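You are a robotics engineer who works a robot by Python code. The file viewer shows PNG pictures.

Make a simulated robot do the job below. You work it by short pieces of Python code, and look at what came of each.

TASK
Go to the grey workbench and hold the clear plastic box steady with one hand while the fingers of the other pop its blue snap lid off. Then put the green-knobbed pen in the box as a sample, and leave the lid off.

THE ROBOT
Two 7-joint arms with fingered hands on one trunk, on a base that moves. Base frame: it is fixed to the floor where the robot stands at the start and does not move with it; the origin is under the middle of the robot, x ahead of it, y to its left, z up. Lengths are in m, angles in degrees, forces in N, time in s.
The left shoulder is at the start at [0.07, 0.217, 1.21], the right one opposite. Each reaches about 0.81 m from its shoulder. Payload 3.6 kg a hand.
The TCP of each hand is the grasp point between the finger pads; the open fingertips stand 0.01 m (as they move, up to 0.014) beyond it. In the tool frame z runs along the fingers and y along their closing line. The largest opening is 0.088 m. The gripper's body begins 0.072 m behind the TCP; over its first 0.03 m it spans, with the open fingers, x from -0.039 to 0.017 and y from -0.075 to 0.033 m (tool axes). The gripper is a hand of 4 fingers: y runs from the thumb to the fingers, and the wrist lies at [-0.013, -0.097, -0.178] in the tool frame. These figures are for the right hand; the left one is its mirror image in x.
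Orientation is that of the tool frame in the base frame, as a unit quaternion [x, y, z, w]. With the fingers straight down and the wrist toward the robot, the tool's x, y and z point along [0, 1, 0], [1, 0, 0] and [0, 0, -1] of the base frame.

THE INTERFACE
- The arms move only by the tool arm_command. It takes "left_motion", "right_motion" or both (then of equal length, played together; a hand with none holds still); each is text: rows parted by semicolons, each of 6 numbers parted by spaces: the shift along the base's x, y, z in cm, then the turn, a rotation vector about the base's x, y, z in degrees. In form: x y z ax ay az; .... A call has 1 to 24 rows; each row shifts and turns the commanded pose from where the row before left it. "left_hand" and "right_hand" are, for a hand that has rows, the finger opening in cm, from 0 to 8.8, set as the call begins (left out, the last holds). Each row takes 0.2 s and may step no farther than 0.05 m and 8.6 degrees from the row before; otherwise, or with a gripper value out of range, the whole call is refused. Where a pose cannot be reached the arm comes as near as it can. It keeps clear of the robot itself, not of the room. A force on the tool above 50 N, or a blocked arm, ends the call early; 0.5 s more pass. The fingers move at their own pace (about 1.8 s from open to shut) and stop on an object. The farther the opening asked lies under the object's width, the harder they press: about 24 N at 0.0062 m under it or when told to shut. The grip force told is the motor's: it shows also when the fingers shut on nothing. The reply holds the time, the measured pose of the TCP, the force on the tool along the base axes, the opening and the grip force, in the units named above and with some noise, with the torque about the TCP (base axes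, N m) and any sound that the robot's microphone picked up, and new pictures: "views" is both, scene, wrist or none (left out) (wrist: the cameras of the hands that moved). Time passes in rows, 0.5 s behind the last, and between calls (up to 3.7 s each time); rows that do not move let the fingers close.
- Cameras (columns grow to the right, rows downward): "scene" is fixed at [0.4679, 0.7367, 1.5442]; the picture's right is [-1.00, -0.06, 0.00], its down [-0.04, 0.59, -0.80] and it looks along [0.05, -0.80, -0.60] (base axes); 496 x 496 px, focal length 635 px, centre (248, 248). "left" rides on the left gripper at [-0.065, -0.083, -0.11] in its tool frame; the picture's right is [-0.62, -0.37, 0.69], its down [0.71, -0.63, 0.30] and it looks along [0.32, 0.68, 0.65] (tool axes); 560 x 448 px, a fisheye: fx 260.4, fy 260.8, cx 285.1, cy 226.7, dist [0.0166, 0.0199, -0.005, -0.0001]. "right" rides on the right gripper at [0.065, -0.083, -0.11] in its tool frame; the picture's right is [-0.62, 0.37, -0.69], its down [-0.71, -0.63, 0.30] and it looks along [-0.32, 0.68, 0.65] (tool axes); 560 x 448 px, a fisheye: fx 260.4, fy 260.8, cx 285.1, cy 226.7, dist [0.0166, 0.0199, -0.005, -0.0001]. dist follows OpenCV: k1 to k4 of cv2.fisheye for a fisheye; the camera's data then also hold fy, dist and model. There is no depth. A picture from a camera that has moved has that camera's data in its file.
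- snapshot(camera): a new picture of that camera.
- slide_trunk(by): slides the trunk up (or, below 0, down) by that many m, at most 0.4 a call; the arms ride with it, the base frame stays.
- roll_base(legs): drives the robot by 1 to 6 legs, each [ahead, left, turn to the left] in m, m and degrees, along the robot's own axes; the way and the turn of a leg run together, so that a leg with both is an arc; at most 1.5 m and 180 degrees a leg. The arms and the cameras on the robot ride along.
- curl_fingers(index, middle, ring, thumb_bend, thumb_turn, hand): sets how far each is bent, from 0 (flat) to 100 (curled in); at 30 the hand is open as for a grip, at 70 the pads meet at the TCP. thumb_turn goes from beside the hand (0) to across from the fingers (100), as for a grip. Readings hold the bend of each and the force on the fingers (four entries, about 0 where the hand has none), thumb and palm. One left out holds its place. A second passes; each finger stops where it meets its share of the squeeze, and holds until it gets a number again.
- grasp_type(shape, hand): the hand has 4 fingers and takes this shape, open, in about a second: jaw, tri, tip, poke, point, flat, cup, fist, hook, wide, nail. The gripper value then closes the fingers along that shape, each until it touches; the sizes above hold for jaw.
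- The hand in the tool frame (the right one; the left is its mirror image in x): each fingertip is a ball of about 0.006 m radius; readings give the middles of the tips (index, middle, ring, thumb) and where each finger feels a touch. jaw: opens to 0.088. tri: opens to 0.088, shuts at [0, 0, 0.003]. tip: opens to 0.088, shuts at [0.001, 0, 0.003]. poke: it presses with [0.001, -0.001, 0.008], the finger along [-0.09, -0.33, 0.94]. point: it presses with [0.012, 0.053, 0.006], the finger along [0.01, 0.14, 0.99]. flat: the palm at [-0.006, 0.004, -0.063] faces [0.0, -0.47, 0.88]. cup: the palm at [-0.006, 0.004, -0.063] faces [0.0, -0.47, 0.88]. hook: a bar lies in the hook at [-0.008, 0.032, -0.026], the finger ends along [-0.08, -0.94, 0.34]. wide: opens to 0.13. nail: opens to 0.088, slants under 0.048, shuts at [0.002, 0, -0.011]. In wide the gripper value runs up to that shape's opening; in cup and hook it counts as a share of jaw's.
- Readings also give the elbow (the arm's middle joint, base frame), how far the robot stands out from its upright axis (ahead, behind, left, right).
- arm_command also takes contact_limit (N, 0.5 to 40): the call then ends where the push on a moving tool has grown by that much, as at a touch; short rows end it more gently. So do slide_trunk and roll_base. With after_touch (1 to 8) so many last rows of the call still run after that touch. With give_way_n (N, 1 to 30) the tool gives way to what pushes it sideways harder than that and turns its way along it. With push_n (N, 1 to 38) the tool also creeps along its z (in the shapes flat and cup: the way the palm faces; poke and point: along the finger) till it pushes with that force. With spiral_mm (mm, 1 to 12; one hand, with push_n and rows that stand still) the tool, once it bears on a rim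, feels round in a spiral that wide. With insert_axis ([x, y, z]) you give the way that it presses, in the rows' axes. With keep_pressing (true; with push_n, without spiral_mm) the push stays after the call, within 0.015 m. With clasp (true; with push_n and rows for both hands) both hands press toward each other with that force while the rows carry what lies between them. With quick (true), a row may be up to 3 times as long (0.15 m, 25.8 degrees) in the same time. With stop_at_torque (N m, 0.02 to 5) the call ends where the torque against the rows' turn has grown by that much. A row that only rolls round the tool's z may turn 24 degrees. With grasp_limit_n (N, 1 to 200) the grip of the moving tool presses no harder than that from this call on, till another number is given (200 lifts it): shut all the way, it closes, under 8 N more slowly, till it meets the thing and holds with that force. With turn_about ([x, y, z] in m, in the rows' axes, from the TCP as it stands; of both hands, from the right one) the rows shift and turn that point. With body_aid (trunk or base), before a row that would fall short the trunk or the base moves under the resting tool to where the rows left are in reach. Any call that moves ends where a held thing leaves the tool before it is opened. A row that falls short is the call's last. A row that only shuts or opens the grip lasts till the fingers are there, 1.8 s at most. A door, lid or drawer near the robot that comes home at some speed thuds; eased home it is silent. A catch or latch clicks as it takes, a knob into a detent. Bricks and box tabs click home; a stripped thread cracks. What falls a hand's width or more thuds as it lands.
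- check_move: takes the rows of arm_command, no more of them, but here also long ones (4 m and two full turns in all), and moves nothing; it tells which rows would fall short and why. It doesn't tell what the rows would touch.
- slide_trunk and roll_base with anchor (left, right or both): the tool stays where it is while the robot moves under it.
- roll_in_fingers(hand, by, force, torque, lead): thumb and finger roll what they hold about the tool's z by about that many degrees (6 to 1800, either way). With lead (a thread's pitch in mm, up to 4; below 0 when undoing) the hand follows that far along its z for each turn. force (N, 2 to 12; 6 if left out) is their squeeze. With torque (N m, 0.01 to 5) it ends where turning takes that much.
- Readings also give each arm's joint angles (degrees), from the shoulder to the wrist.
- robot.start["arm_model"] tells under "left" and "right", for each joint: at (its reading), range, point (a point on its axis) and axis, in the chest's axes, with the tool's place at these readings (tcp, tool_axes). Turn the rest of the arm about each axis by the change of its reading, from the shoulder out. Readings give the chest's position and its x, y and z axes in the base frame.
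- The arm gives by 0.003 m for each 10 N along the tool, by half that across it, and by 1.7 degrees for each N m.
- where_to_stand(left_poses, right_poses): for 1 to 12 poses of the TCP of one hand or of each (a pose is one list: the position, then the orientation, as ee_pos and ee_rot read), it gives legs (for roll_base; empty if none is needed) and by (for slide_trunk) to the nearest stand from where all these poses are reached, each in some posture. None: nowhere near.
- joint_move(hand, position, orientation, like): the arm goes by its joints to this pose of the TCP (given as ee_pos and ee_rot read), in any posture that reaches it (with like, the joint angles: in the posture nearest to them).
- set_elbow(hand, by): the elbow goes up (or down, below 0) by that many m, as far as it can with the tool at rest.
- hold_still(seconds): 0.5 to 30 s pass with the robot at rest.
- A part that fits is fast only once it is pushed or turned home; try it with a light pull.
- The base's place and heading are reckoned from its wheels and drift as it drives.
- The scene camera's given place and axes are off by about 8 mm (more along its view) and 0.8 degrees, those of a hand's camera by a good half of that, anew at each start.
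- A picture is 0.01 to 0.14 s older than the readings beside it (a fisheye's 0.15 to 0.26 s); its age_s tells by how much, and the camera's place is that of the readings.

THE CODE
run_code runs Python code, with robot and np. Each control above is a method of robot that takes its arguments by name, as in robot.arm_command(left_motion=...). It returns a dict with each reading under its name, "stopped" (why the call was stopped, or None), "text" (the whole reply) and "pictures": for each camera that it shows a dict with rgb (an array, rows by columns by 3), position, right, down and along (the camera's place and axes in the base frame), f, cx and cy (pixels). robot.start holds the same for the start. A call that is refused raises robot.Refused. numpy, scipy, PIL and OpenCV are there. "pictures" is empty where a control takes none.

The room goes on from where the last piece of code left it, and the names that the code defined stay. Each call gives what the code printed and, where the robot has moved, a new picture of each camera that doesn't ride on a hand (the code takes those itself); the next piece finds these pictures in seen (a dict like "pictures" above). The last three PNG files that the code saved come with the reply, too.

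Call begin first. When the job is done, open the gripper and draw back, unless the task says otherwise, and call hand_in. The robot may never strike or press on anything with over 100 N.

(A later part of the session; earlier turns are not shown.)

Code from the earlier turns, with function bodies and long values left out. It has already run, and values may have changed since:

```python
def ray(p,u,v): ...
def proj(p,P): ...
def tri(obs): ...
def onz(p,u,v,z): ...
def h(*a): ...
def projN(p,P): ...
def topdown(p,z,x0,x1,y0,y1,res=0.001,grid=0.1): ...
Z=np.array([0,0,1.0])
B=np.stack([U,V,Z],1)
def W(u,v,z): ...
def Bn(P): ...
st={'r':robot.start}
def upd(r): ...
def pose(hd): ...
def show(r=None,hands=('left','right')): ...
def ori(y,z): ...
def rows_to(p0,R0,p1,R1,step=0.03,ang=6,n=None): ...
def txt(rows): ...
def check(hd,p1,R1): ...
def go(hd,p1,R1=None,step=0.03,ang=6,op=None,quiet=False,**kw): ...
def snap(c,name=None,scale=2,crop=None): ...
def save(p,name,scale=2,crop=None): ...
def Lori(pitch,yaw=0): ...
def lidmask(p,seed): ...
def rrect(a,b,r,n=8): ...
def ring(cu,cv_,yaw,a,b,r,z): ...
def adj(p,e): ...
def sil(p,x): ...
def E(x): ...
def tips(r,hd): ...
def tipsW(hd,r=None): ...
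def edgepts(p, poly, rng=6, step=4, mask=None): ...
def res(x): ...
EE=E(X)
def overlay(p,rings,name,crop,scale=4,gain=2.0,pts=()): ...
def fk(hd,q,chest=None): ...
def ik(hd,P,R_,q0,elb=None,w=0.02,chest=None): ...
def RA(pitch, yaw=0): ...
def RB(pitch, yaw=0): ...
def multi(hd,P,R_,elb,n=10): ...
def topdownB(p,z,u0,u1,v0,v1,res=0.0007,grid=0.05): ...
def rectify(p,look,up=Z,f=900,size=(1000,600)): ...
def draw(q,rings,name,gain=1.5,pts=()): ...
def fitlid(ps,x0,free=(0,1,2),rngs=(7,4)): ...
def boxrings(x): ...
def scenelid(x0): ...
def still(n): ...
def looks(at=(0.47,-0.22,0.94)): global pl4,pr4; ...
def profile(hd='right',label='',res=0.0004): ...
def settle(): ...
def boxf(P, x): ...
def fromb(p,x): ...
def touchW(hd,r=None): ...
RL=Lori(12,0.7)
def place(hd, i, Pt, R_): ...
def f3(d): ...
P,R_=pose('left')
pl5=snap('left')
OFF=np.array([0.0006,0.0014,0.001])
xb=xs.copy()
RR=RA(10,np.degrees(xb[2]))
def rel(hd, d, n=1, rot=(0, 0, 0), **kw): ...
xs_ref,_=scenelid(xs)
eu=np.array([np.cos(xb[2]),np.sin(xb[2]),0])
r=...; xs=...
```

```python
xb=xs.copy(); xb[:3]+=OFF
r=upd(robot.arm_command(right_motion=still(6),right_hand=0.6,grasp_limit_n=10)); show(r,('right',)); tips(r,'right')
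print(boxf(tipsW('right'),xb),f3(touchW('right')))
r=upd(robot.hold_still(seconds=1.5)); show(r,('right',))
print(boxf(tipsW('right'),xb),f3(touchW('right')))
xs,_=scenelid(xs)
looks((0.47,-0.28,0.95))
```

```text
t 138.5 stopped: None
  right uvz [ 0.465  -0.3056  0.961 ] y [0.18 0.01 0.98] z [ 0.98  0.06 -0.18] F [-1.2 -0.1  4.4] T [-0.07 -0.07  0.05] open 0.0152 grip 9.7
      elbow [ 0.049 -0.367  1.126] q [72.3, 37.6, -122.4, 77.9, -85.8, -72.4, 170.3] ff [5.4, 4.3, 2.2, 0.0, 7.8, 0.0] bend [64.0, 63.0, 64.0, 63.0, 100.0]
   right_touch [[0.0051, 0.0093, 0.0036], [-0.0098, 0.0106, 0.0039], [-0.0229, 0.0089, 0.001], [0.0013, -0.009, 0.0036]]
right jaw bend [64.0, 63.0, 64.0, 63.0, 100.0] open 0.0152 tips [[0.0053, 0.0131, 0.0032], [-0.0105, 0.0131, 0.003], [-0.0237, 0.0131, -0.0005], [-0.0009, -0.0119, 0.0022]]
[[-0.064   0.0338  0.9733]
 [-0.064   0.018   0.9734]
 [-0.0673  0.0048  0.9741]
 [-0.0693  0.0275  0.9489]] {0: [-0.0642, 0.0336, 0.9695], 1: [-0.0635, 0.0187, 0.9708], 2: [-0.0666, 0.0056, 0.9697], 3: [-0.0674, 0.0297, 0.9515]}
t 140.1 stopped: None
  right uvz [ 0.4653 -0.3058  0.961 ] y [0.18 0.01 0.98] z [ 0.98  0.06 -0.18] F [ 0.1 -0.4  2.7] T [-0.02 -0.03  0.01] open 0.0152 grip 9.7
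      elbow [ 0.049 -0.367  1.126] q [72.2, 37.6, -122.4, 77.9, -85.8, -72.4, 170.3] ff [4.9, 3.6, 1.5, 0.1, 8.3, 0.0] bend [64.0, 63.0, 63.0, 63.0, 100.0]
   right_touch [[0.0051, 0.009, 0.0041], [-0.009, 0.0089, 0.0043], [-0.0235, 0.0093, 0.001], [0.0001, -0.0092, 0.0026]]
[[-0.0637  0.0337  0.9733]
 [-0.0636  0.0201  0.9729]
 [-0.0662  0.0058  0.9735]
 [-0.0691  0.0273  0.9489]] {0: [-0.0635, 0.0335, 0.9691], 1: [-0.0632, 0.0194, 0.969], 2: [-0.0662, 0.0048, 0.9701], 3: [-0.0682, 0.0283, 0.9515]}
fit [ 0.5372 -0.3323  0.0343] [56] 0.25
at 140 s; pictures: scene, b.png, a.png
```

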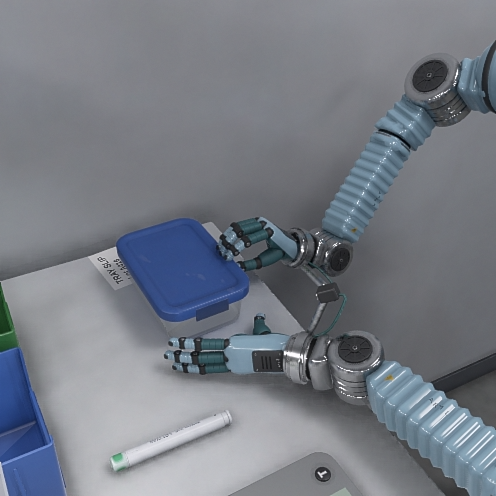

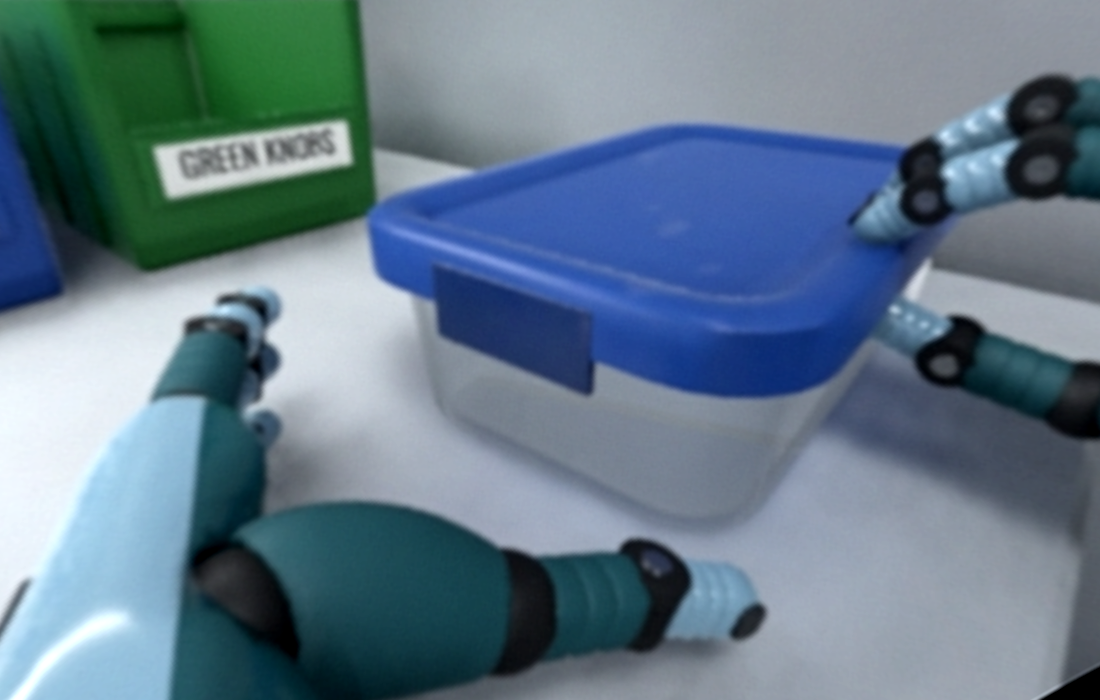

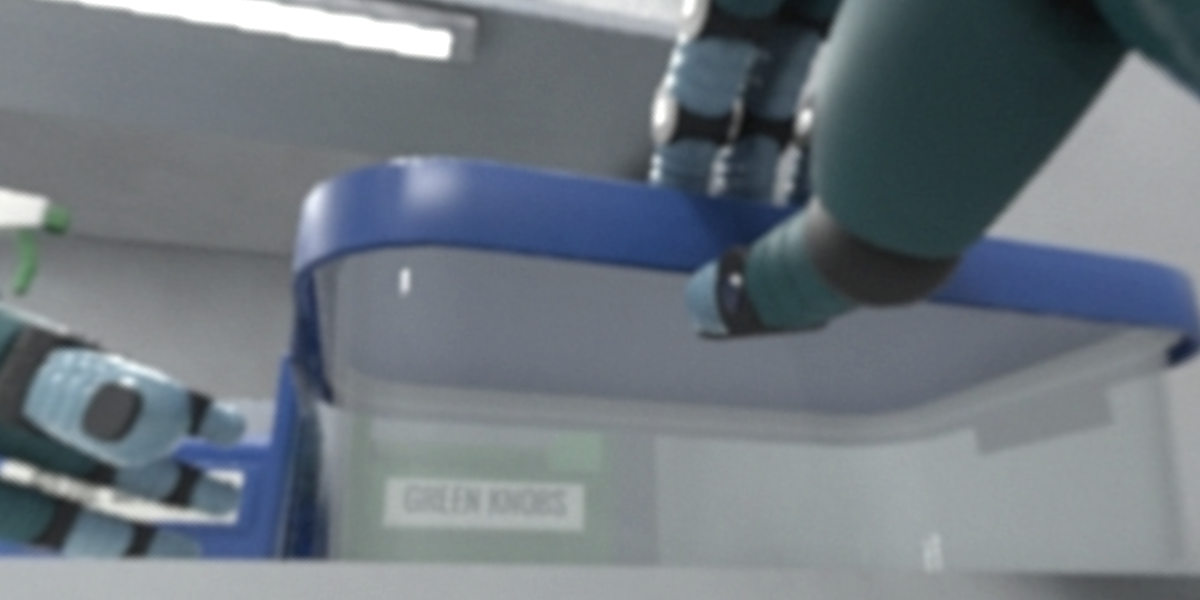

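```python
r=rel('left',[0,0.025,0],n=4)
r=rel('right',[0,0,0.0007],n=1); show(r,('right',))
r=rel('right',[-0.007,0.033,0],n=12,rot=(0,0,-2),contact_limit=8); show(r,('right',))
xs[:3]+=[-0.007,0.033,-0.035]
xs,_=scenelid(xs)
pl5=snap('left'); x1=fitlid([adj(pl5,EE['L'])],xs)
xb=xs.copy(); xb[:3]+=OFF
print(boxf(tipsW('right'),xb),f3(touchW('right')))
looks((0.47,-0.25,0.95))
```

```text
t 141.6 stopped: None
  right uvz [ 0.4654 -0.3057  0.961 ] y [0.18 0.01 0.98] z [ 0.98  0.06 -0.18] F [-0.4 -0.   3.9] T [-0.02 -0.02 -0.01] open 0.0152 grip 9.8
      elbow [ 0.049 -0.367  1.126] q [72.3, 37.7, -122.3, 78.0, -85.8, -72.3, 170.2] ff [5.1, 3.7, 1.5, 0.0, 8.3, 0.0] bend [64.0, 63.0, 63.0, 64.0, 100.0]
   right_touch [[0.0051, 0.0088, 0.0038], [-0.0095, 0.0091, 0.003], [-0.0237, 0.0088, 0.0019], [0.0007, -0.009, 0.0019]]
t 144.5 stopped: None
  right uvz [ 0.461  -0.2732  0.9612] y [0.17 0.01 0.98] z [ 0.98  0.02 -0.17] F [ 0.1 -0.9  2.7] T [-0.02  0.   -0.03] open 0.0146 grip 9.6
      elbow [ 0.046 -0.362  1.12 ] q [70.6, 38.0, -120.4, 84.6, -83.0, -73.0, 160.9] ff [4.9, 3.7, 1.3, 0.0, 8.9, 0.0] bend [64.0, 64.0, 64.0, 64.0, 100.0]
   right_touch [[0.0053, 0.0099, 0.0035], [-0.0083, 0.0086, 0.0028], [-0.0233, 0.0096, 0.0015], [-0.0015, -0.0083, 0.0035]]
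fit [ 0.5288 -0.3059 -0.0436] [48] 0.26
fit [ 0.5296 -0.306  -0.0421] [72] 0.74
[[-0.0646  0.034   0.9735]
 [-0.0639  0.0205  0.9731]
 [-0.0658  0.0061  0.9738]
 [-0.0699  0.0284  0.9477]] {0: [-0.0649, 0.034, 0.9703], 1: [-0.065, 0.0204, 0.9693], 2: [-0.0652, 0.0053, 0.9706], 3: [-0.0676, 0.0269, 0.9524]}
at 144 s; pictures: scene, b.png, a.png
```

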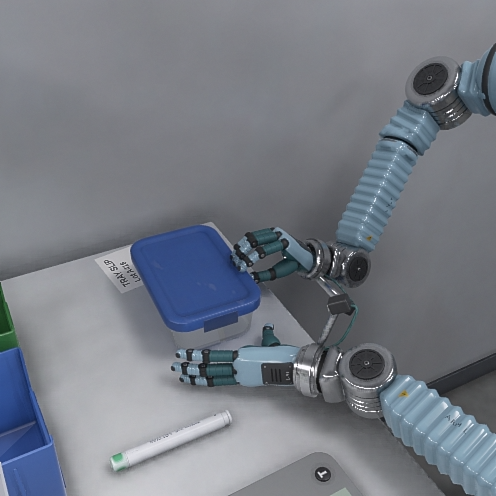

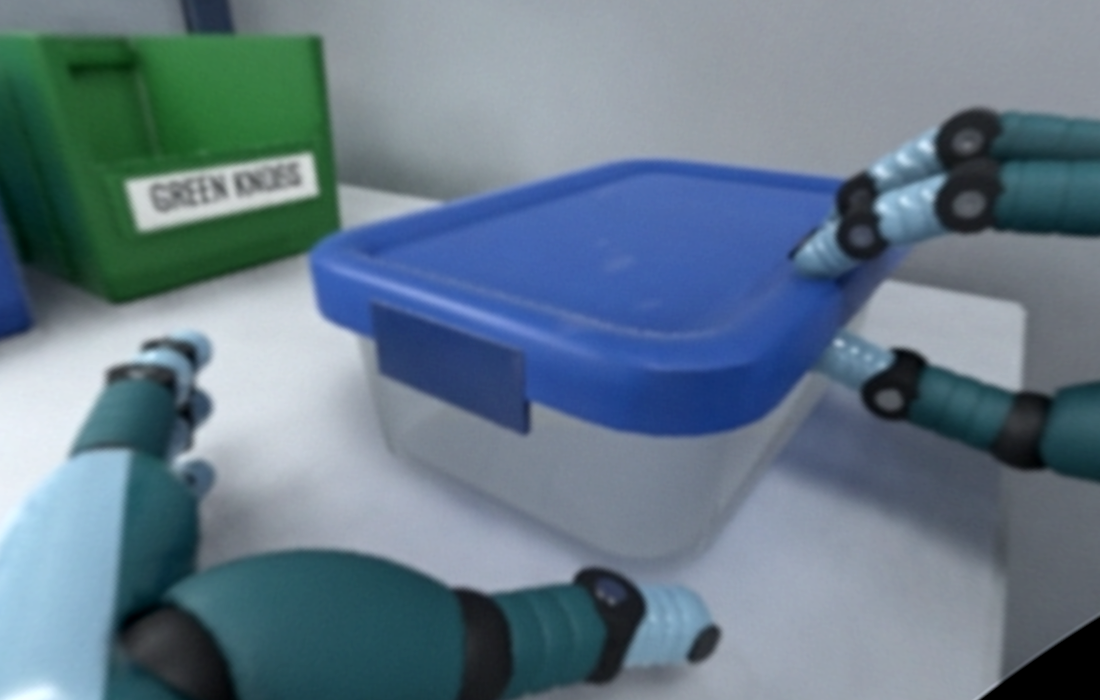

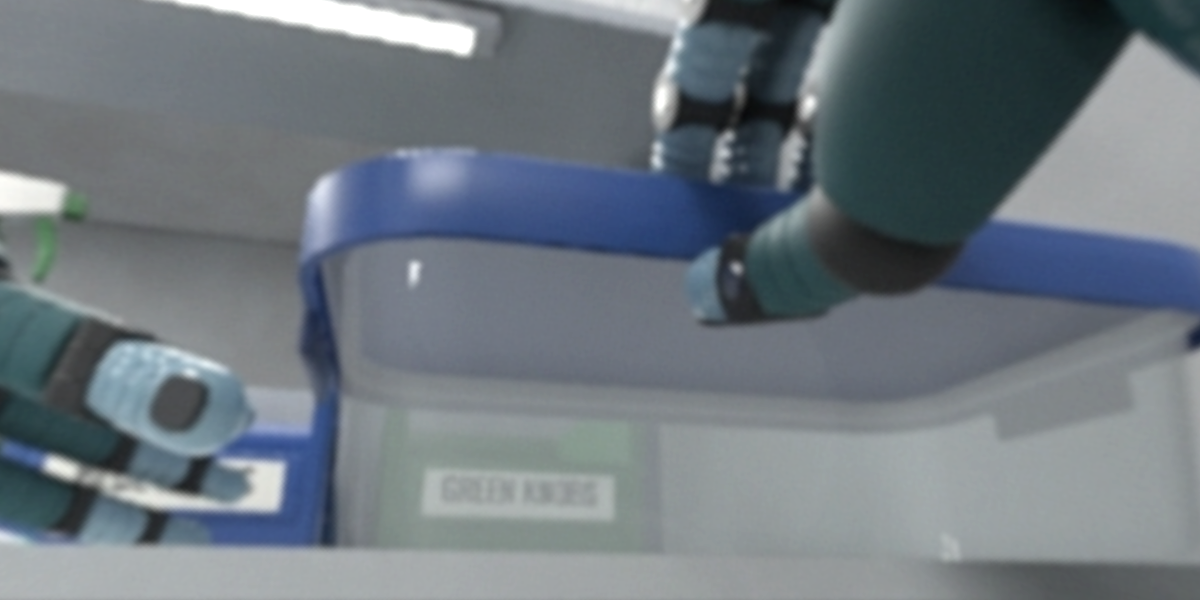

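```python
def rep(tag=''):
    r=st['r']
    print(tag,'stop' if r['stopped'] else '')
    for hd in('left','right'):
        print('  ',hd[0],'F',Bn(r[hd+'_wrist_force']).round(1),'ff',r[hd+'_finger forces'],'grip',r[hd+'_grip_force'],'tips',boxf(tipsW(hd),xb)[[0,1,3]].round(4).tolist(),'touch',f3(touchW(hd)))
r=rel('right',[0,0,-0.0015],n=2); rep('pin')
RL=Lori(12,np.degrees(xb[2])-1)
r=go('left',place('left',3,fromb([-0.069,0.098,0.9175],xb),RL),RL,step=0.004,ang=1,contact_limit=2.5,quiet=True); rep()
for vb in (0.080,0.073,0.067,0.062,0.057):
    r=go('left',place('left',3,fromb([-0.069,vb,0.9175],xb),RL),RL,step=0.002,ang=1,contact_limit=3,quiet=True); rep(str(vb))
    if r['stopped'] or max(r['left_finger forces'])>1.5: break
xs,_=scenelid(xs); print(Bn(r['left_elbow']))
looks((0.47,-0.24,0.94))
```

```text
pin 
   l F [0.2 0.5 0.5] ff [0.1, 0.0, 0.1, 0.1, 0.0, 0.1] grip 0.1 tips [[0.0643, 0.1305, 0.9467], [0.0726, 0.1304, 0.9276], [-0.0719, 0.111, 0.9207]] touch {}
   r F [-0.2 -0.9  3. ] ff [5.6, 4.0, 1.7, 0.1, 8.3, 0.0] grip 10.2 tips [[-0.0647, 0.034, 0.9732], [-0.064, 0.0182, 0.9732], [-0.0697, 0.028, 0.9482]] touch {0: [-0.0642, 0.0327, 0.9699], 1: [-0.0656, 0.018, 0.9692], 2: [-0.0648, 0.0053, 0.9693], 3: [-0.0699, 0.0275, 0.9515]}
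 
   l F [-0.6  0.9  0.1] ff [0.1, 0.0, 0.0, 0.1, 0.0, 0.0] grip 0.0 tips [[0.0675, 0.1074, 0.943], [0.0758, 0.1066, 0.9239], [-0.0696, 0.0981, 0.9165]] touch {}
   r F [ 0.6 -0.8  5. ] ff [5.7, 4.1, 1.9, 0.1, 7.8, 0.0] grip 9.8 tips [[-0.066, 0.0333, 0.9731], [-0.0653, 0.0175, 0.9731], [-0.071, 0.0273, 0.9481]] touch {0: [-0.0662, 0.0339, 0.9704], 1: [-0.0654, 0.0181, 0.9701], 2: [-0.0657, 0.0048, 0.9691], 3: [-0.0709, 0.0268, 0.952]}
0.08 
   l F [-0.1 -0.5 -0.5] ff [0.1, 0.0, 0.0, 0.0, 0.0, 0.0] grip 0.0 tips [[0.0687, 0.089, 0.9459], [0.077, 0.0882, 0.9269], [-0.0684, 0.0793, 0.9195]] touch {}
   r F [ 0.1 -1.2  3.4] ff [5.8, 4.2, 1.9, 0.0, 8.2, 0.0] grip 9.6 tips [[-0.066, 0.0334, 0.9731], [-0.0653, 0.0176, 0.9731], [-0.0709, 0.0274, 0.9481]] touch {0: [-0.0665, 0.0327, 0.9697], 1: [-0.0661, 0.0187, 0.9698], 2: [-0.0658, 0.0049, 0.9698], 3: [-0.0707, 0.0272, 0.9524]}
0.073 
   l F [-0.2  0.1 -0.3] ff [0.0, 0.1, 0.0, 0.0, 0.0, 0.0] grip 0.0 tips [[0.0701, 0.0837, 0.9442], [0.0785, 0.0828, 0.9252], [-0.067, 0.0751, 0.9174]] touch {}
   r F [ 0.9 -1.4  5.1] ff [5.7, 4.1, 1.8, 0.1, 7.8, 0.0] grip 9.5 tips [[-0.066, 0.0334, 0.9731], [-0.0653, 0.0176, 0.9731], [-0.0709, 0.0274, 0.9481]] touch {0: [-0.0654, 0.0334, 0.9693], 1: [-0.0666, 0.018, 0.9701], 2: [-0.0665, 0.0049, 0.9692], 3: [-0.0706, 0.0271, 0.9527]}
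0.067 
   l F [ 0.9  1.  -1.6] ff [2.0, 0.0, 0.1, 0.0, 0.5, 0.0] grip 0.7 tips [[0.0656, 0.0754, 0.9417], [0.0733, 0.0742, 0.9216], [-0.0721, 0.0661, 0.9168]] touch {0: [0.0353, 0.101, 0.9511]}
   r F [-0.6 -0.9  4.2] ff [5.7, 4.1, 1.7, 0.1, 7.8, 0.0] grip 9.6 tips [[-0.0663, 0.0334, 0.9731], [-0.0656, 0.0176, 0.9731], [-0.0713, 0.0274, 0.9481]] touch {0: [-0.0662, 0.0335, 0.9698], 1: [-0.0659, 0.0177, 0.9697], 2: [-0.0671, 0.0051, 0.9705], 3: [-0.071, 0.0279, 0.9528]}
fit [ 0.5279 -0.3069 -0.0459] [38] 0.27
[0.3258 0.2437 0.9841]
at 151 s; pictures: scene, b.png, a.png
```

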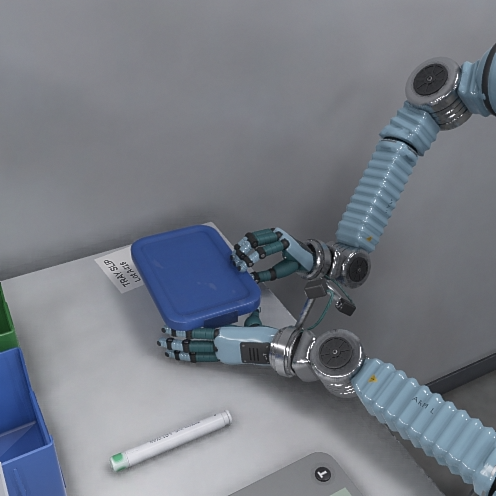

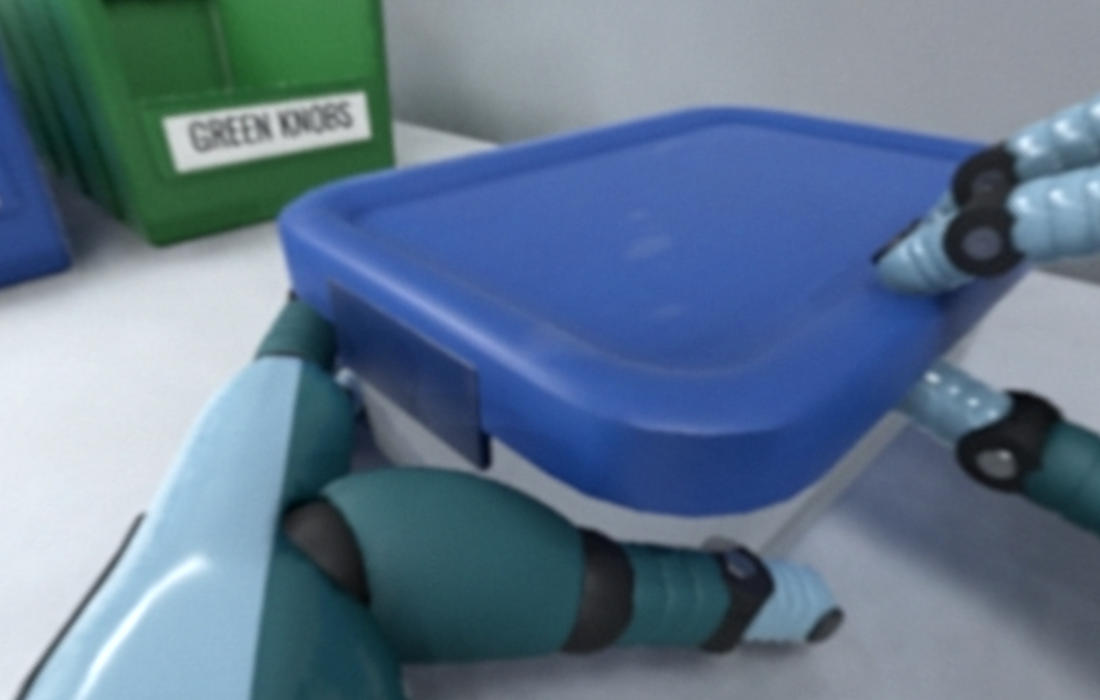

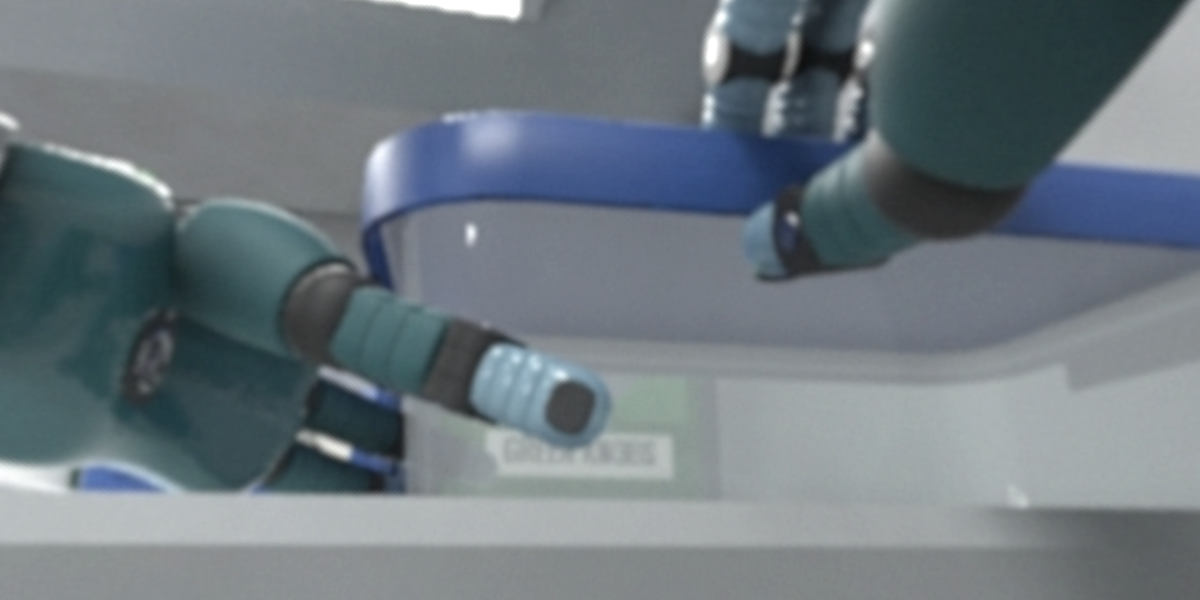

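```python
xb=xs.copy(); xb[:3]+=OFF
eu=np.array([np.cos(xb[2]),np.sin(xb[2]),0]); ev=np.array([-eu[1],eu[0],0])
rep(); print(boxf(tipsW('left'),xb))
r=rel('left',eu*0.003-ev*0.002+Z*0.0,n=3,rot=(-0,0,0)); rep('shift')
r=upd(robot.curl_fingers(hand='left',middle=16)); rep('middle'); tips(r,'left')
r=settle(); rep(); tips(r,'left')
xs,_=scenelid(xs)
looks((0.47,-0.24,0.94))
```

```text
l F [ 0.9  1.  -1.6] ff [2.0, 0.0, 0.1, 0.0, 0.5, 0.0] grip 0.7 tips [[0.0663, 0.0766, 0.9417], [0.0739, 0.0753, 0.9216], [-0.0714, 0.0669, 0.9168]] touch {0: [0.0359, 0.1021, 0.9511]}
   r F [-0.6 -0.9  4.2] ff [5.7, 4.1, 1.7, 0.1, 7.8, 0.0] grip 9.6 tips [[-0.0656, 0.0343, 0.9731], [-0.0648, 0.0185, 0.9731], [-0.0706, 0.0282, 0.9481]] touch {0: [-0.0655, 0.0343, 0.9698], 1: [-0.0651, 0.0185, 0.9697], 2: [-0.0663, 0.0059, 0.9705], 3: [-0.0703, 0.0288, 0.9528]}
[[ 0.0663  0.0766  0.9417]
 [ 0.0739  0.0753  0.9216]
 [ 0.0666  0.084   0.9049]
 [-0.0714  0.0669  0.9168]]
shift 
   l F [-1.   2.5 -1.2] ff [1.7, 0.0, 0.1, 0.0, 2.4, 0.0] grip 1.9 tips [[0.0693, 0.074, 0.9465], [0.0777, 0.0726, 0.9239], [-0.0683, 0.0657, 0.9139]] touch {0: [0.0382, 0.099, 0.9543], 3: [-0.059, 0.0708, 0.9193]}
   r F [-0.1 -0.6  3.2] ff [5.5, 4.1, 1.9, 0.1, 7.6, 0.0] grip 10.4 tips [[-0.0654, 0.0343, 0.973], [-0.0646, 0.0185, 0.973], [-0.0703, 0.0282, 0.948]] touch {0: [-0.0651, 0.0341, 0.9703], 1: [-0.0652, 0.0193, 0.9688], 2: [-0.0653, 0.0061, 0.9692], 3: [-0.0707, 0.0282, 0.9529]}
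middle 
   l F [ 3.1  2.9 -0.7] ff [1.9, 9.5, 0.1, 0.0, 5.7, 0.0] grip 9.0 tips [[0.0725, 0.0765, 0.9447], [0.06, 0.0629, 0.9207], [-0.0659, 0.0695, 0.9122]] touch {0: [0.0387, 0.0998, 0.9533], 1: [0.0571, 0.0673, 0.9213], 3: [-0.0527, 0.0776, 0.922]}
   r F [-2.7 -1.7  5.2] ff [6.2, 4.4, 1.7, 0.1, 9.0, 0.0] grip 10.1 tips [[-0.0659, 0.0328, 0.9733], [-0.0647, 0.0182, 0.9731], [-0.0704, 0.0279, 0.9481]] touch {0: [-0.0659, 0.0332, 0.9695], 1: [-0.0649, 0.0182, 0.969], 2: [-0.0653, 0.0054, 0.9699], 3: [-0.0685, 0.0271, 0.9512]}
left fingers bend [0.0, 15.0, 1.0, 17.0, 100.0] open 0.1281 tips [[-0.012, 0.0817, -0.0218], [0.0088, 0.0695, -0.0033], [0.0269, 0.0818, -0.0208], [0.0192, -0.0564, -0.0064]]
 
   l F [ 2.   3.5 -0.2] ff [0.9, 7.0, 0.1, 0.1, 5.1, 0.0] grip 6.8 tips [[0.0712, 0.077, 0.9439], [0.0626, 0.0624, 0.9219], [-0.0667, 0.0694, 0.9129]] touch {0: [0.0394, 0.101, 0.9552], 1: [0.0571, 0.0676, 0.9228], 3: [-0.0523, 0.0778, 0.9214]}
   r F [-2.4 -2.2  4.4] ff [6.1, 4.3, 1.8, 0.1, 9.1, 0.1] grip 10.1 tips [[-0.066, 0.0326, 0.9734], [-0.0648, 0.018, 0.9732], [-0.0705, 0.0277, 0.9482]] touch {0: [-0.0648, 0.0331, 0.9691], 1: [-0.0655, 0.0179, 0.9697], 2: [-0.0653, 0.0048, 0.9698], 3: [-0.0689, 0.027, 0.952]}
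left fingers bend [0.0, 14.0, 1.0, 20.0, 100.0] open 0.1255 tips [[-0.0107, 0.0814, -0.0218], [0.0079, 0.0733, -0.0028], [0.0269, 0.0818, -0.0208], [0.0192, -0.056, -0.0054]]
fit [ 0.5272 -0.3087 -0.0696] [41] 0.22
at 155 s; pictures: scene, b.png, a.png
```

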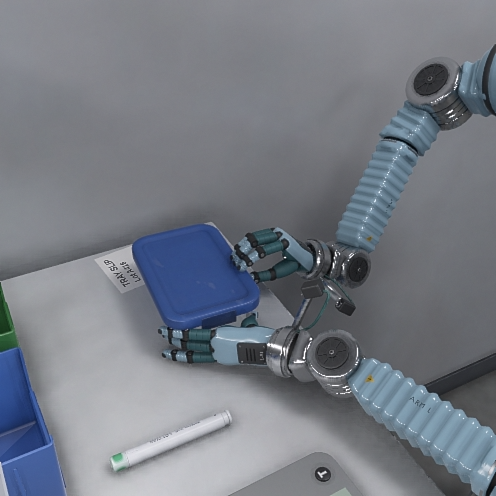

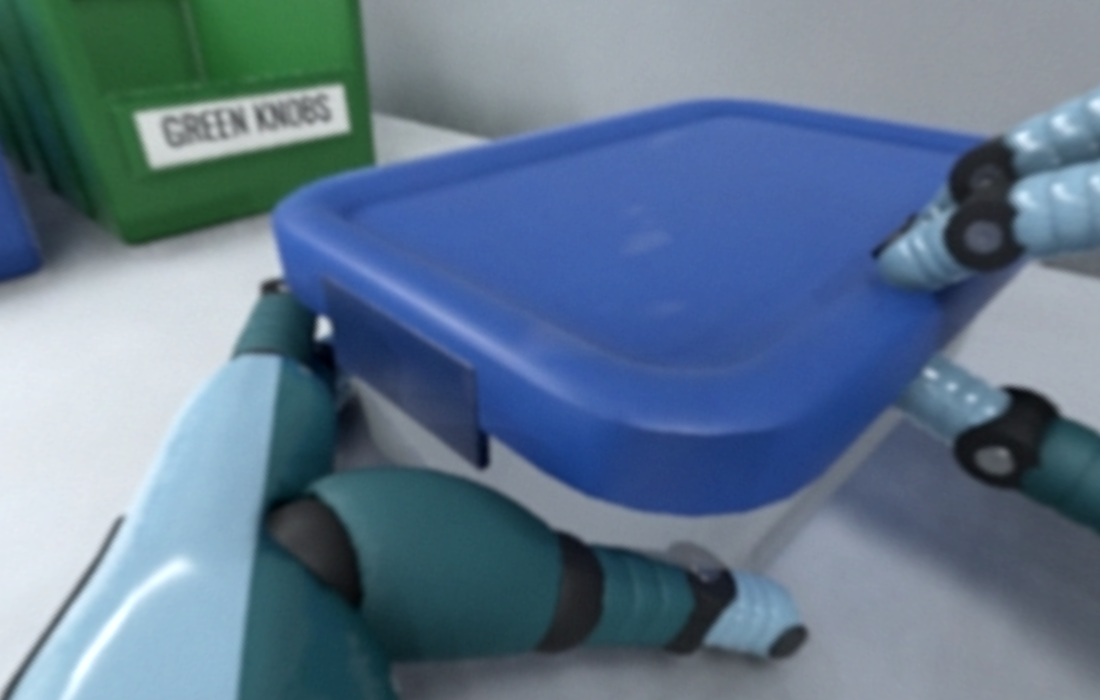

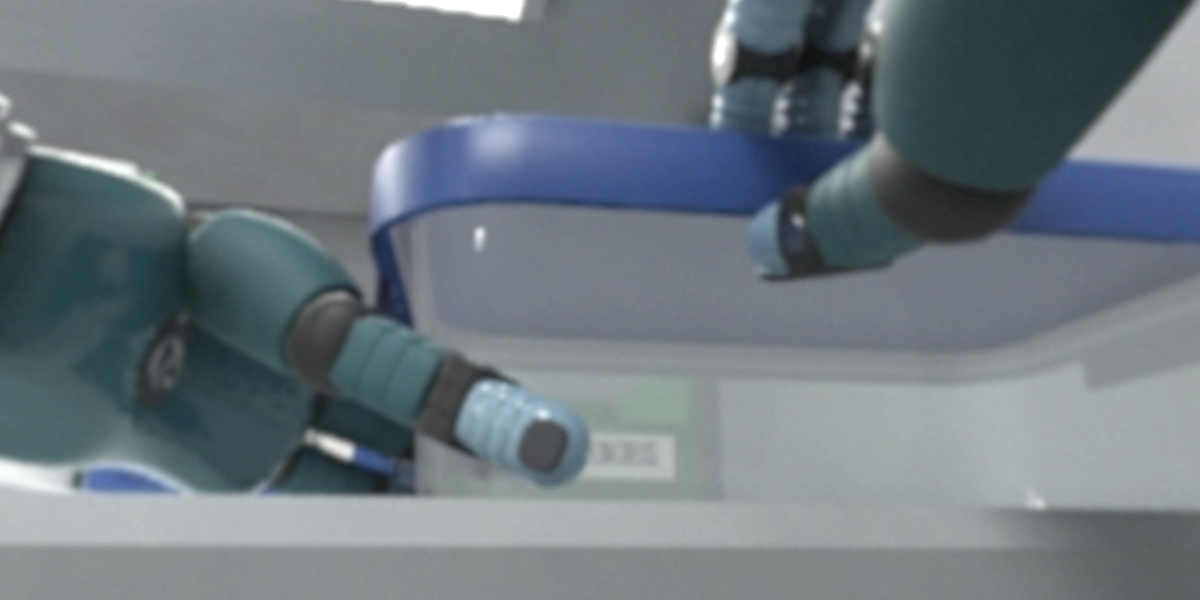

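```python
xb=xs.copy(); xb[:3]+=OFF
r=upd(robot.curl_fingers(hand='left',middle=2)); rep('open mid')
r=rel('left',-eu*0.003+ev*0.002,n=2); rep('shift')
r=upd(robot.curl_fingers(hand='left',thumb_bend=20,thumb_turn=97)); r=settle(); rep('thumb'); tips(r,'left')
xs,_=scenelid(xs)
looks((0.47,-0.24,0.94))
```

```text
open mid 
   l F [-1.4  3.  -0.4] ff [1.5, 0.0, 0.1, 0.0, 3.0, 0.0] grip 2.2 tips [[0.0626, 0.0735, 0.9422], [0.0723, 0.0747, 0.9238], [-0.0661, 0.0677, 0.912]] touch {0: [0.0384, 0.1017, 0.9538], 3: [-0.0602, 0.0696, 0.9155]}
   r F [-0.2 -4.   4.1] ff [5.6, 4.0, 2.5, 0.0, 8.0, 0.1] grip 9.9 tips [[-0.0646, 0.033, 0.9726], [-0.063, 0.0184, 0.9724], [-0.0689, 0.028, 0.9474]] touch {0: [-0.0636, 0.0333, 0.9695], 1: [-0.0637, 0.0187, 0.968], 2: [-0.0643, 0.0064, 0.9688], 3: [-0.0685, 0.0274, 0.9515]}
shift stop
   l F [-1.1  1.6  0.9] ff [0.0, 0.0, 0.0, 0.1, 2.0, 0.0] grip 0.9 tips [[0.0704, 0.0838, 0.9436], [0.0722, 0.0744, 0.924], [-0.0657, 0.0661, 0.9111]] touch {3: [-0.0589, 0.0689, 0.9154]}
   r F [ 0.4 -0.6  2. ] ff [4.9, 3.5, 1.8, 0.0, 8.6, 0.0] grip 9.9 tips [[-0.0651, 0.0325, 0.974], [-0.0644, 0.0175, 0.9739], [-0.0693, 0.0274, 0.9488]] touch {0: [-0.0643, 0.0317, 0.9693], 1: [-0.0637, 0.0182, 0.9701], 2: [-0.064, 0.0053, 0.9705], 3: [-0.0686, 0.0267, 0.9521]}
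thumb 
   l F [-0.3 -0.9 -0.6] ff [0.0, 0.0, 0.2, 0.0, 0.0, 0.0] grip 0.3 tips [[0.0686, 0.0761, 0.9422], [0.0728, 0.0736, 0.9227], [-0.073, 0.0594, 0.9375]] touch {}
   r F [ 0.1 -0.4  3.8] ff [4.7, 3.0, 2.8, 0.1, 8.8, 0.0] grip 9.8 tips [[-0.065, 0.0348, 0.974], [-0.065, 0.0208, 0.9743], [-0.0692, 0.0284, 0.949]] touch {0: [-0.0656, 0.0342, 0.9702], 1: [-0.0643, 0.0199, 0.9703], 2: [-0.064, 0.0054, 0.9695], 3: [-0.0695, 0.0291, 0.9524]}
left fingers bend [0.0, 3.0, 0.0, 26.0, 94.0] open 0.1267 tips [[-0.0105, 0.0816, -0.0199], [0.008, 0.086, -0.0134], [0.0268, 0.0837, -0.0222], [-0.0078, -0.06, -0.0029]]
fit [ 0.525  -0.3155 -0.1865] [40] 0.25
at 159 s; pictures: scene, b.png, a.png
```

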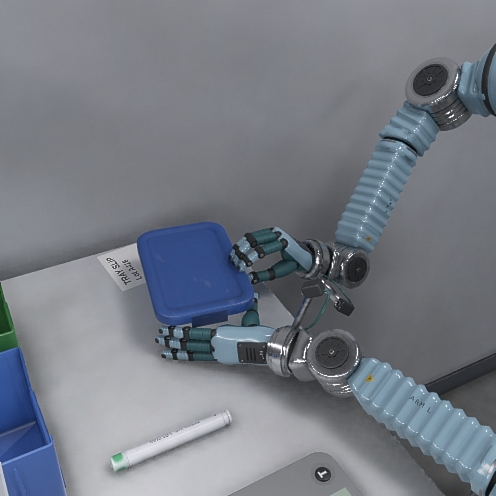

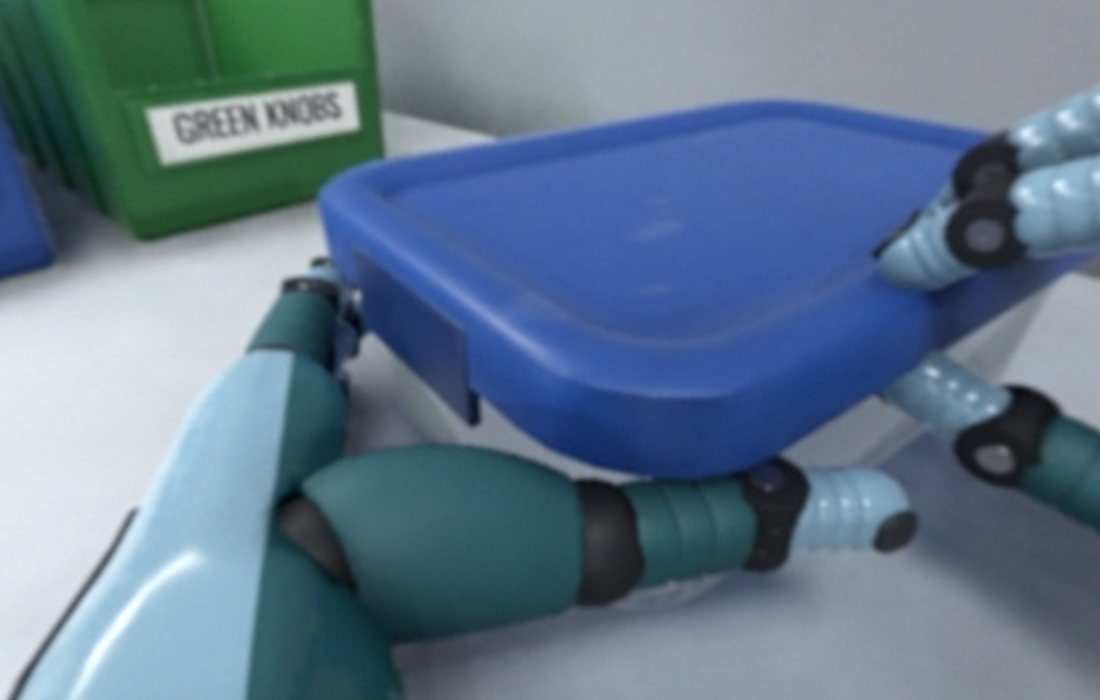

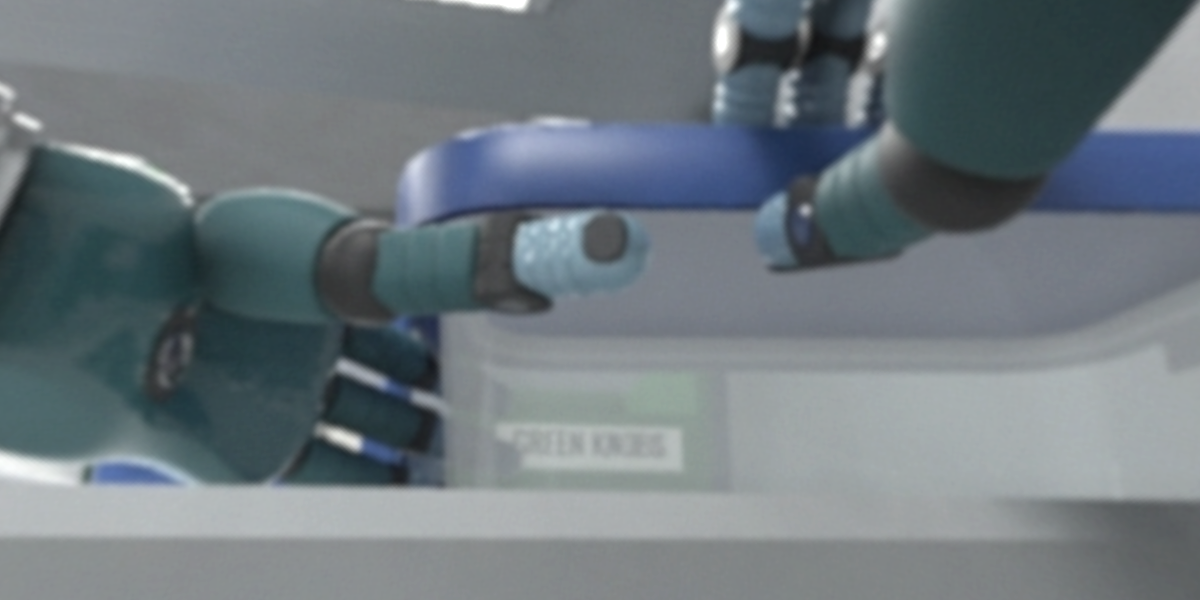

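```python
_upd=upd
def upd(r):
    if r.get('stopped'): print('STOP:',r['stopped'])
    for k in r:
        if 'sound' in k or 'hear' in k or 'micro' in k: print('SOUND:',k,r[k])
    return _upd(r)
r=upd(robot.curl_fingers(hand='left',index=0,middle=0,ring=0,thumb_bend=14,thumb_turn=100)); tips(r,'left')
r=rel('left',[0,0.022,0.002],n=4); show(r,('left',))
r=rel('right',[0,0,0.0025],n=2); rep('unpin')
r=rel('right',[0,0.0,0],n=10,rot=(0,0,8)); show(r,('right',))
xs[:3]+=[0.003,0.008,0.12]
xs,_=scenelid(xs); xb=xs.copy(); xb[:3]+=OFF; rep()
looks((0.47,-0.24,0.94))
```

```text
left fingers bend [0.0, 0.0, 0.0, 20.0, 100.0] open 0.1279 tips [[-0.0105, 0.0816, -0.0199], [0.0092, 0.0891, -0.0168], [0.0268, 0.0825, -0.0196], [-0.0008, -0.0604, -0.004]]
t 161.2 stopped: None
  left uvz [ 0.5183 -0.2248  0.93  ] y [ 1.   -0.06 -0.01] z [-0.06 -0.98 -0.21] F [-0.2  0.3  0.5] T [-0.    0.04 -0.02] open 0.1279 grip 0.0
      elbow [0.325 0.26  0.981] q [24.9, 24.8, -48.1, 89.2, -26.7, -19.5, 146.2] ff [0.0, 0.0, 0.1, 0.0, 0.0, 0.0] bend [0.0, 0.0, 0.0, 20.0, 100.0]
   right_touch [[0.0057, 0.0088, 0.0035], [-0.0079, 0.0088, 0.0028], [-0.0231, 0.0085, 0.0019], [-0.0016, -0.0103, 0.0032]]
unpin 
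   l F [ 0.1 -0.6 -0.2] ff [0.0, 0.0, 0.0, 0.0, 0.0, 0.0] grip 0.1 tips [[0.0675, 0.0988, 0.943], [0.0748, 0.0999, 0.923], [-0.0745, 0.0845, 0.9317]] touch {}
   r F [-0.1 -0.5  1.3] ff [4.0, 2.5, 2.8, 0.0, 10.8, 0.1] grip 9.7 tips [[-0.0648, 0.0333, 0.9732], [-0.0647, 0.0197, 0.9742], [-0.0695, 0.0276, 0.949]] touch {0: [-0.065, 0.0333, 0.9703], 1: [-0.064, 0.0191, 0.9691], 2: [-0.0643, 0.005, 0.9697], 3: [-0.0681, 0.0261, 0.9515]}
t 164.4 stopped: None
  right uvz [ 0.4591 -0.2732  0.9629] y [0.17 0.03 0.99] z [ 0.97  0.15 -0.17] F [-0.8 -0.6 -0.9] T [-0.08  0.05 -0.04] open 0.0154 grip 10.3
      elbow [ 0.048 -0.369  1.126] q [72.5, 37.8, -122.6, 80.7, -90.1, -72.3, 171.4] ff [3.6, 2.0, 2.4, 0.0, 10.8, 0.0] bend [65.0, 65.0, 65.0, 63.0, 100.0]
   right_touch [[0.0055, 0.0071, 0.0031], [-0.0092, 0.0081, 0.003], [-0.0232, 0.0075, 0.0023], [-0.0007, -0.0109, 0.0031]]
fit [ 0.5283 -0.3088 -0.0762] [52] 0.29
 
   l F [ 0.7 -0.1 -0.4] ff [0.0, 0.0, 0.0, 0.0, 0.1, 0.1] grip 0.0 tips [[0.0658, 0.0992, 0.9431], [0.0731, 0.1003, 0.9231], [-0.0761, 0.084, 0.9318]] touch {}
   r F [-0.8 -0.6 -0.9] ff [3.6, 2.0, 2.4, 0.0, 10.8, 0.0] grip 10.3 tips [[-0.0686, 0.0351, 0.9745], [-0.0662, 0.0204, 0.9747], [-0.0723, 0.0289, 0.9503]] touch {0: [-0.0692, 0.0353, 0.9693], 1: [-0.0659, 0.021, 0.9705], 2: [-0.0635, 0.0072, 0.9701], 3: [-0.0707, 0.0284, 0.9516]}
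at 164 s; pictures: scene, b.png, a.png
```

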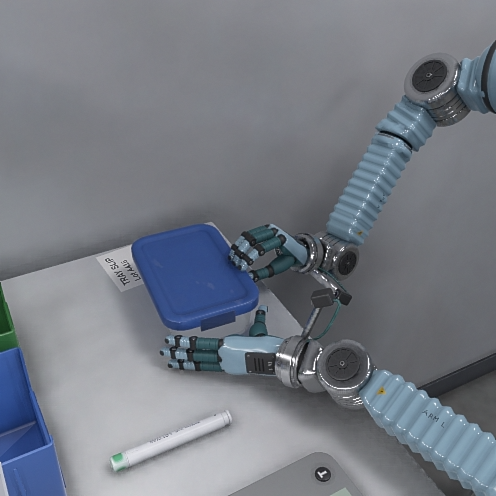

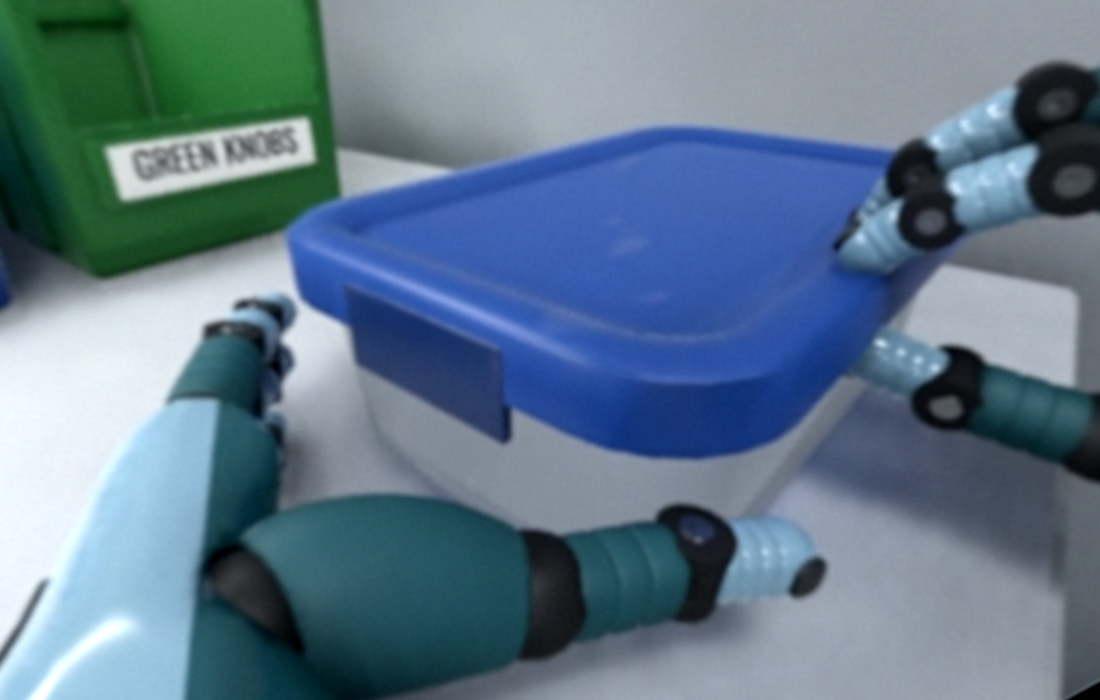

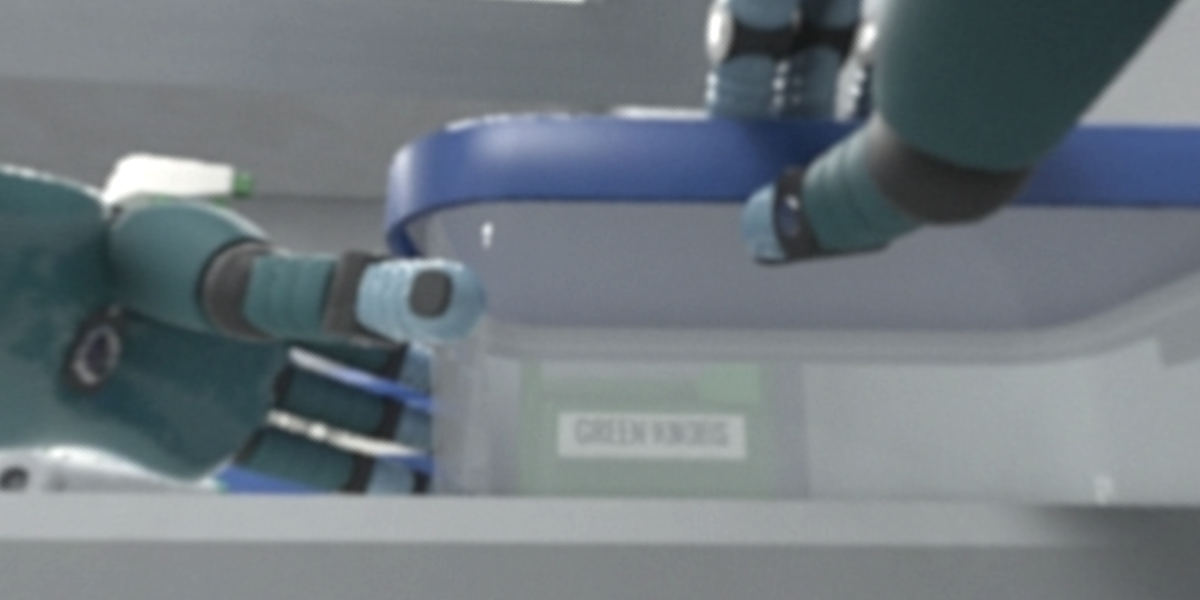

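```python
r=rel('right',[0,0,-0.002],n=1)
r=upd(robot.arm_command(right_motion=still(4),right_hand=3.2))
r=rel('right',[-0.03,0,0],n=3)
r=rel('right',[0,-0.01,0.06],n=4)
xs,_=scenelid(xs); xb=xs.copy(); xb[:3]+=OFF
RP=RA(45,0)
check('right',B@fromb([-0.005,0.0,1.0],xb),RP)
r=go('right',B@fromb([-0.03,0.0,1.02],xb),RP,step=0.012,ang=3,op=0,grasp_limit_n=200)
r=go('right',B@fromb([-0.005,0.0,0.985],xb),RP,step=0.01,ang=3,contact_limit=3)
print(boxf(tipsW('right'),xb))
```

```text
fit [ 0.5297 -0.3076 -0.0542] [53] 0.3
every row is in reach
right fingertips at the last pose, as now bent (base frame): [[0.62, 0.026, 1.014], [0.628, 0.014, 1.014], [0.634, 0.0, 1.016], [0.596, 0.005, 0.983]]
t 173.1 stopped: None
  right uvz [ 0.501  -0.3059  1.0182] y [ 0.7  -0.    0.71] z [ 0.71  0.   -0.7 ] F [-0.5 -0.2 -1. ] T [-0.01  0.01  0.03] open 0.0001 grip 24.4
      elbow [ 0.026 -0.392  1.224] q [98.0, 45.8, -122.5, 99.1, -40.6, -27.1, 138.4] ff [0.1, 0.0, 0.0, 0.1, 0.0, 0.0] bend [71.0, 72.0, 71.0, 76.0, 100.0]
t 175.3 stopped: None
  right uvz [ 0.5237 -0.3063  0.9862] y [ 0.71 -0.    0.71] z [ 0.71 -0.   -0.71] F [-0.2 -0.6 -0.1] T [-0.03  0.02 -0.01] open 0.0001 grip 24.2
      elbow [ 0.05  -0.383  1.197] q [90.8, 40.5, -119.0, 90.5, -45.7, -26.6, 142.0] ff [0.1, 0.1, 0.1, 0.1, 0.0, 0.1] bend [72.0, 71.0, 71.0, 77.0, 100.0]
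[[-0.0052  0.0036  0.9843]
 [-0.0024 -0.0107  0.9851]
 [-0.003  -0.0246  0.9884]
 [-0.0038 -0.0016  0.9913]]
at 175 s; pictures: scene
```

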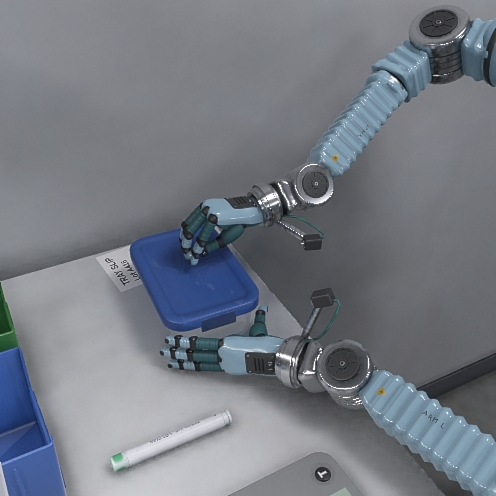

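```python
r=rel('right',[0,0,-0.02],n=12,contact_limit=9); show(r,('right',))
r=settle(); rep('pinned')
xs,_=scenelid(xs); xb=xs.copy(); xb[:3]+=OFF
eu=np.array([np.cos(xb[2]),np.sin(xb[2]),0]); ev=np.array([-eu[1],eu[0],0])
print(boxf(Bn(pose('left')[0]),xb))
```

```text
STOP: stopped in row 12 (right hand): the force on the tool changed by as much as was asked; the commanded pose now lies on the row's line, as far along as the tool got
t 178.6 stopped: stopped in row 12 (right hand): the force on the tool changed by as much as was asked; the commanded pose now lies on the row's line, as far along as the tool got
  right uvz [ 0.5254 -0.3054  0.9745] y [0.7  0.   0.71] z [ 0.71 -0.   -0.7 ] F [ 0.  -1.3  2.9] T [-0.03 -0.03 -0.01] open 0.0001 grip 5.1
      elbow [ 0.055 -0.378  1.186] q [86.8, 39.4, -117.3, 87.7, -50.1, -27.4, 144.2] ff [0.0, 0.1, 0.0, 0.0, 0.1, 0.0] bend [71.0, 71.0, 72.0, 73.0, 100.0]
pinned 
   l F [-0.2  0.7  1.1] ff [0.0, 0.1, 0.0, 0.0, 0.0, 0.1] grip 0.0 tips [[0.0663, 0.0979, 0.9446], [0.0736, 0.0988, 0.9246], [-0.076, 0.0859, 0.9333]] touch {}
   r F [0.8 0.1 3.5] ff [0.1, 0.0, 0.0, 0.0, 0.1, 0.1] grip 5.0 tips [[-0.0055, 0.0052, 0.9721], [-0.0024, -0.0088, 0.9714], [-0.0025, -0.0003, 0.9785]] touch {}
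fit [ 0.5298 -0.3078 -0.0552] [46] 0.3
[[-0.0158  0.0816  0.9311]]
at 181 s; pictures: scene
```

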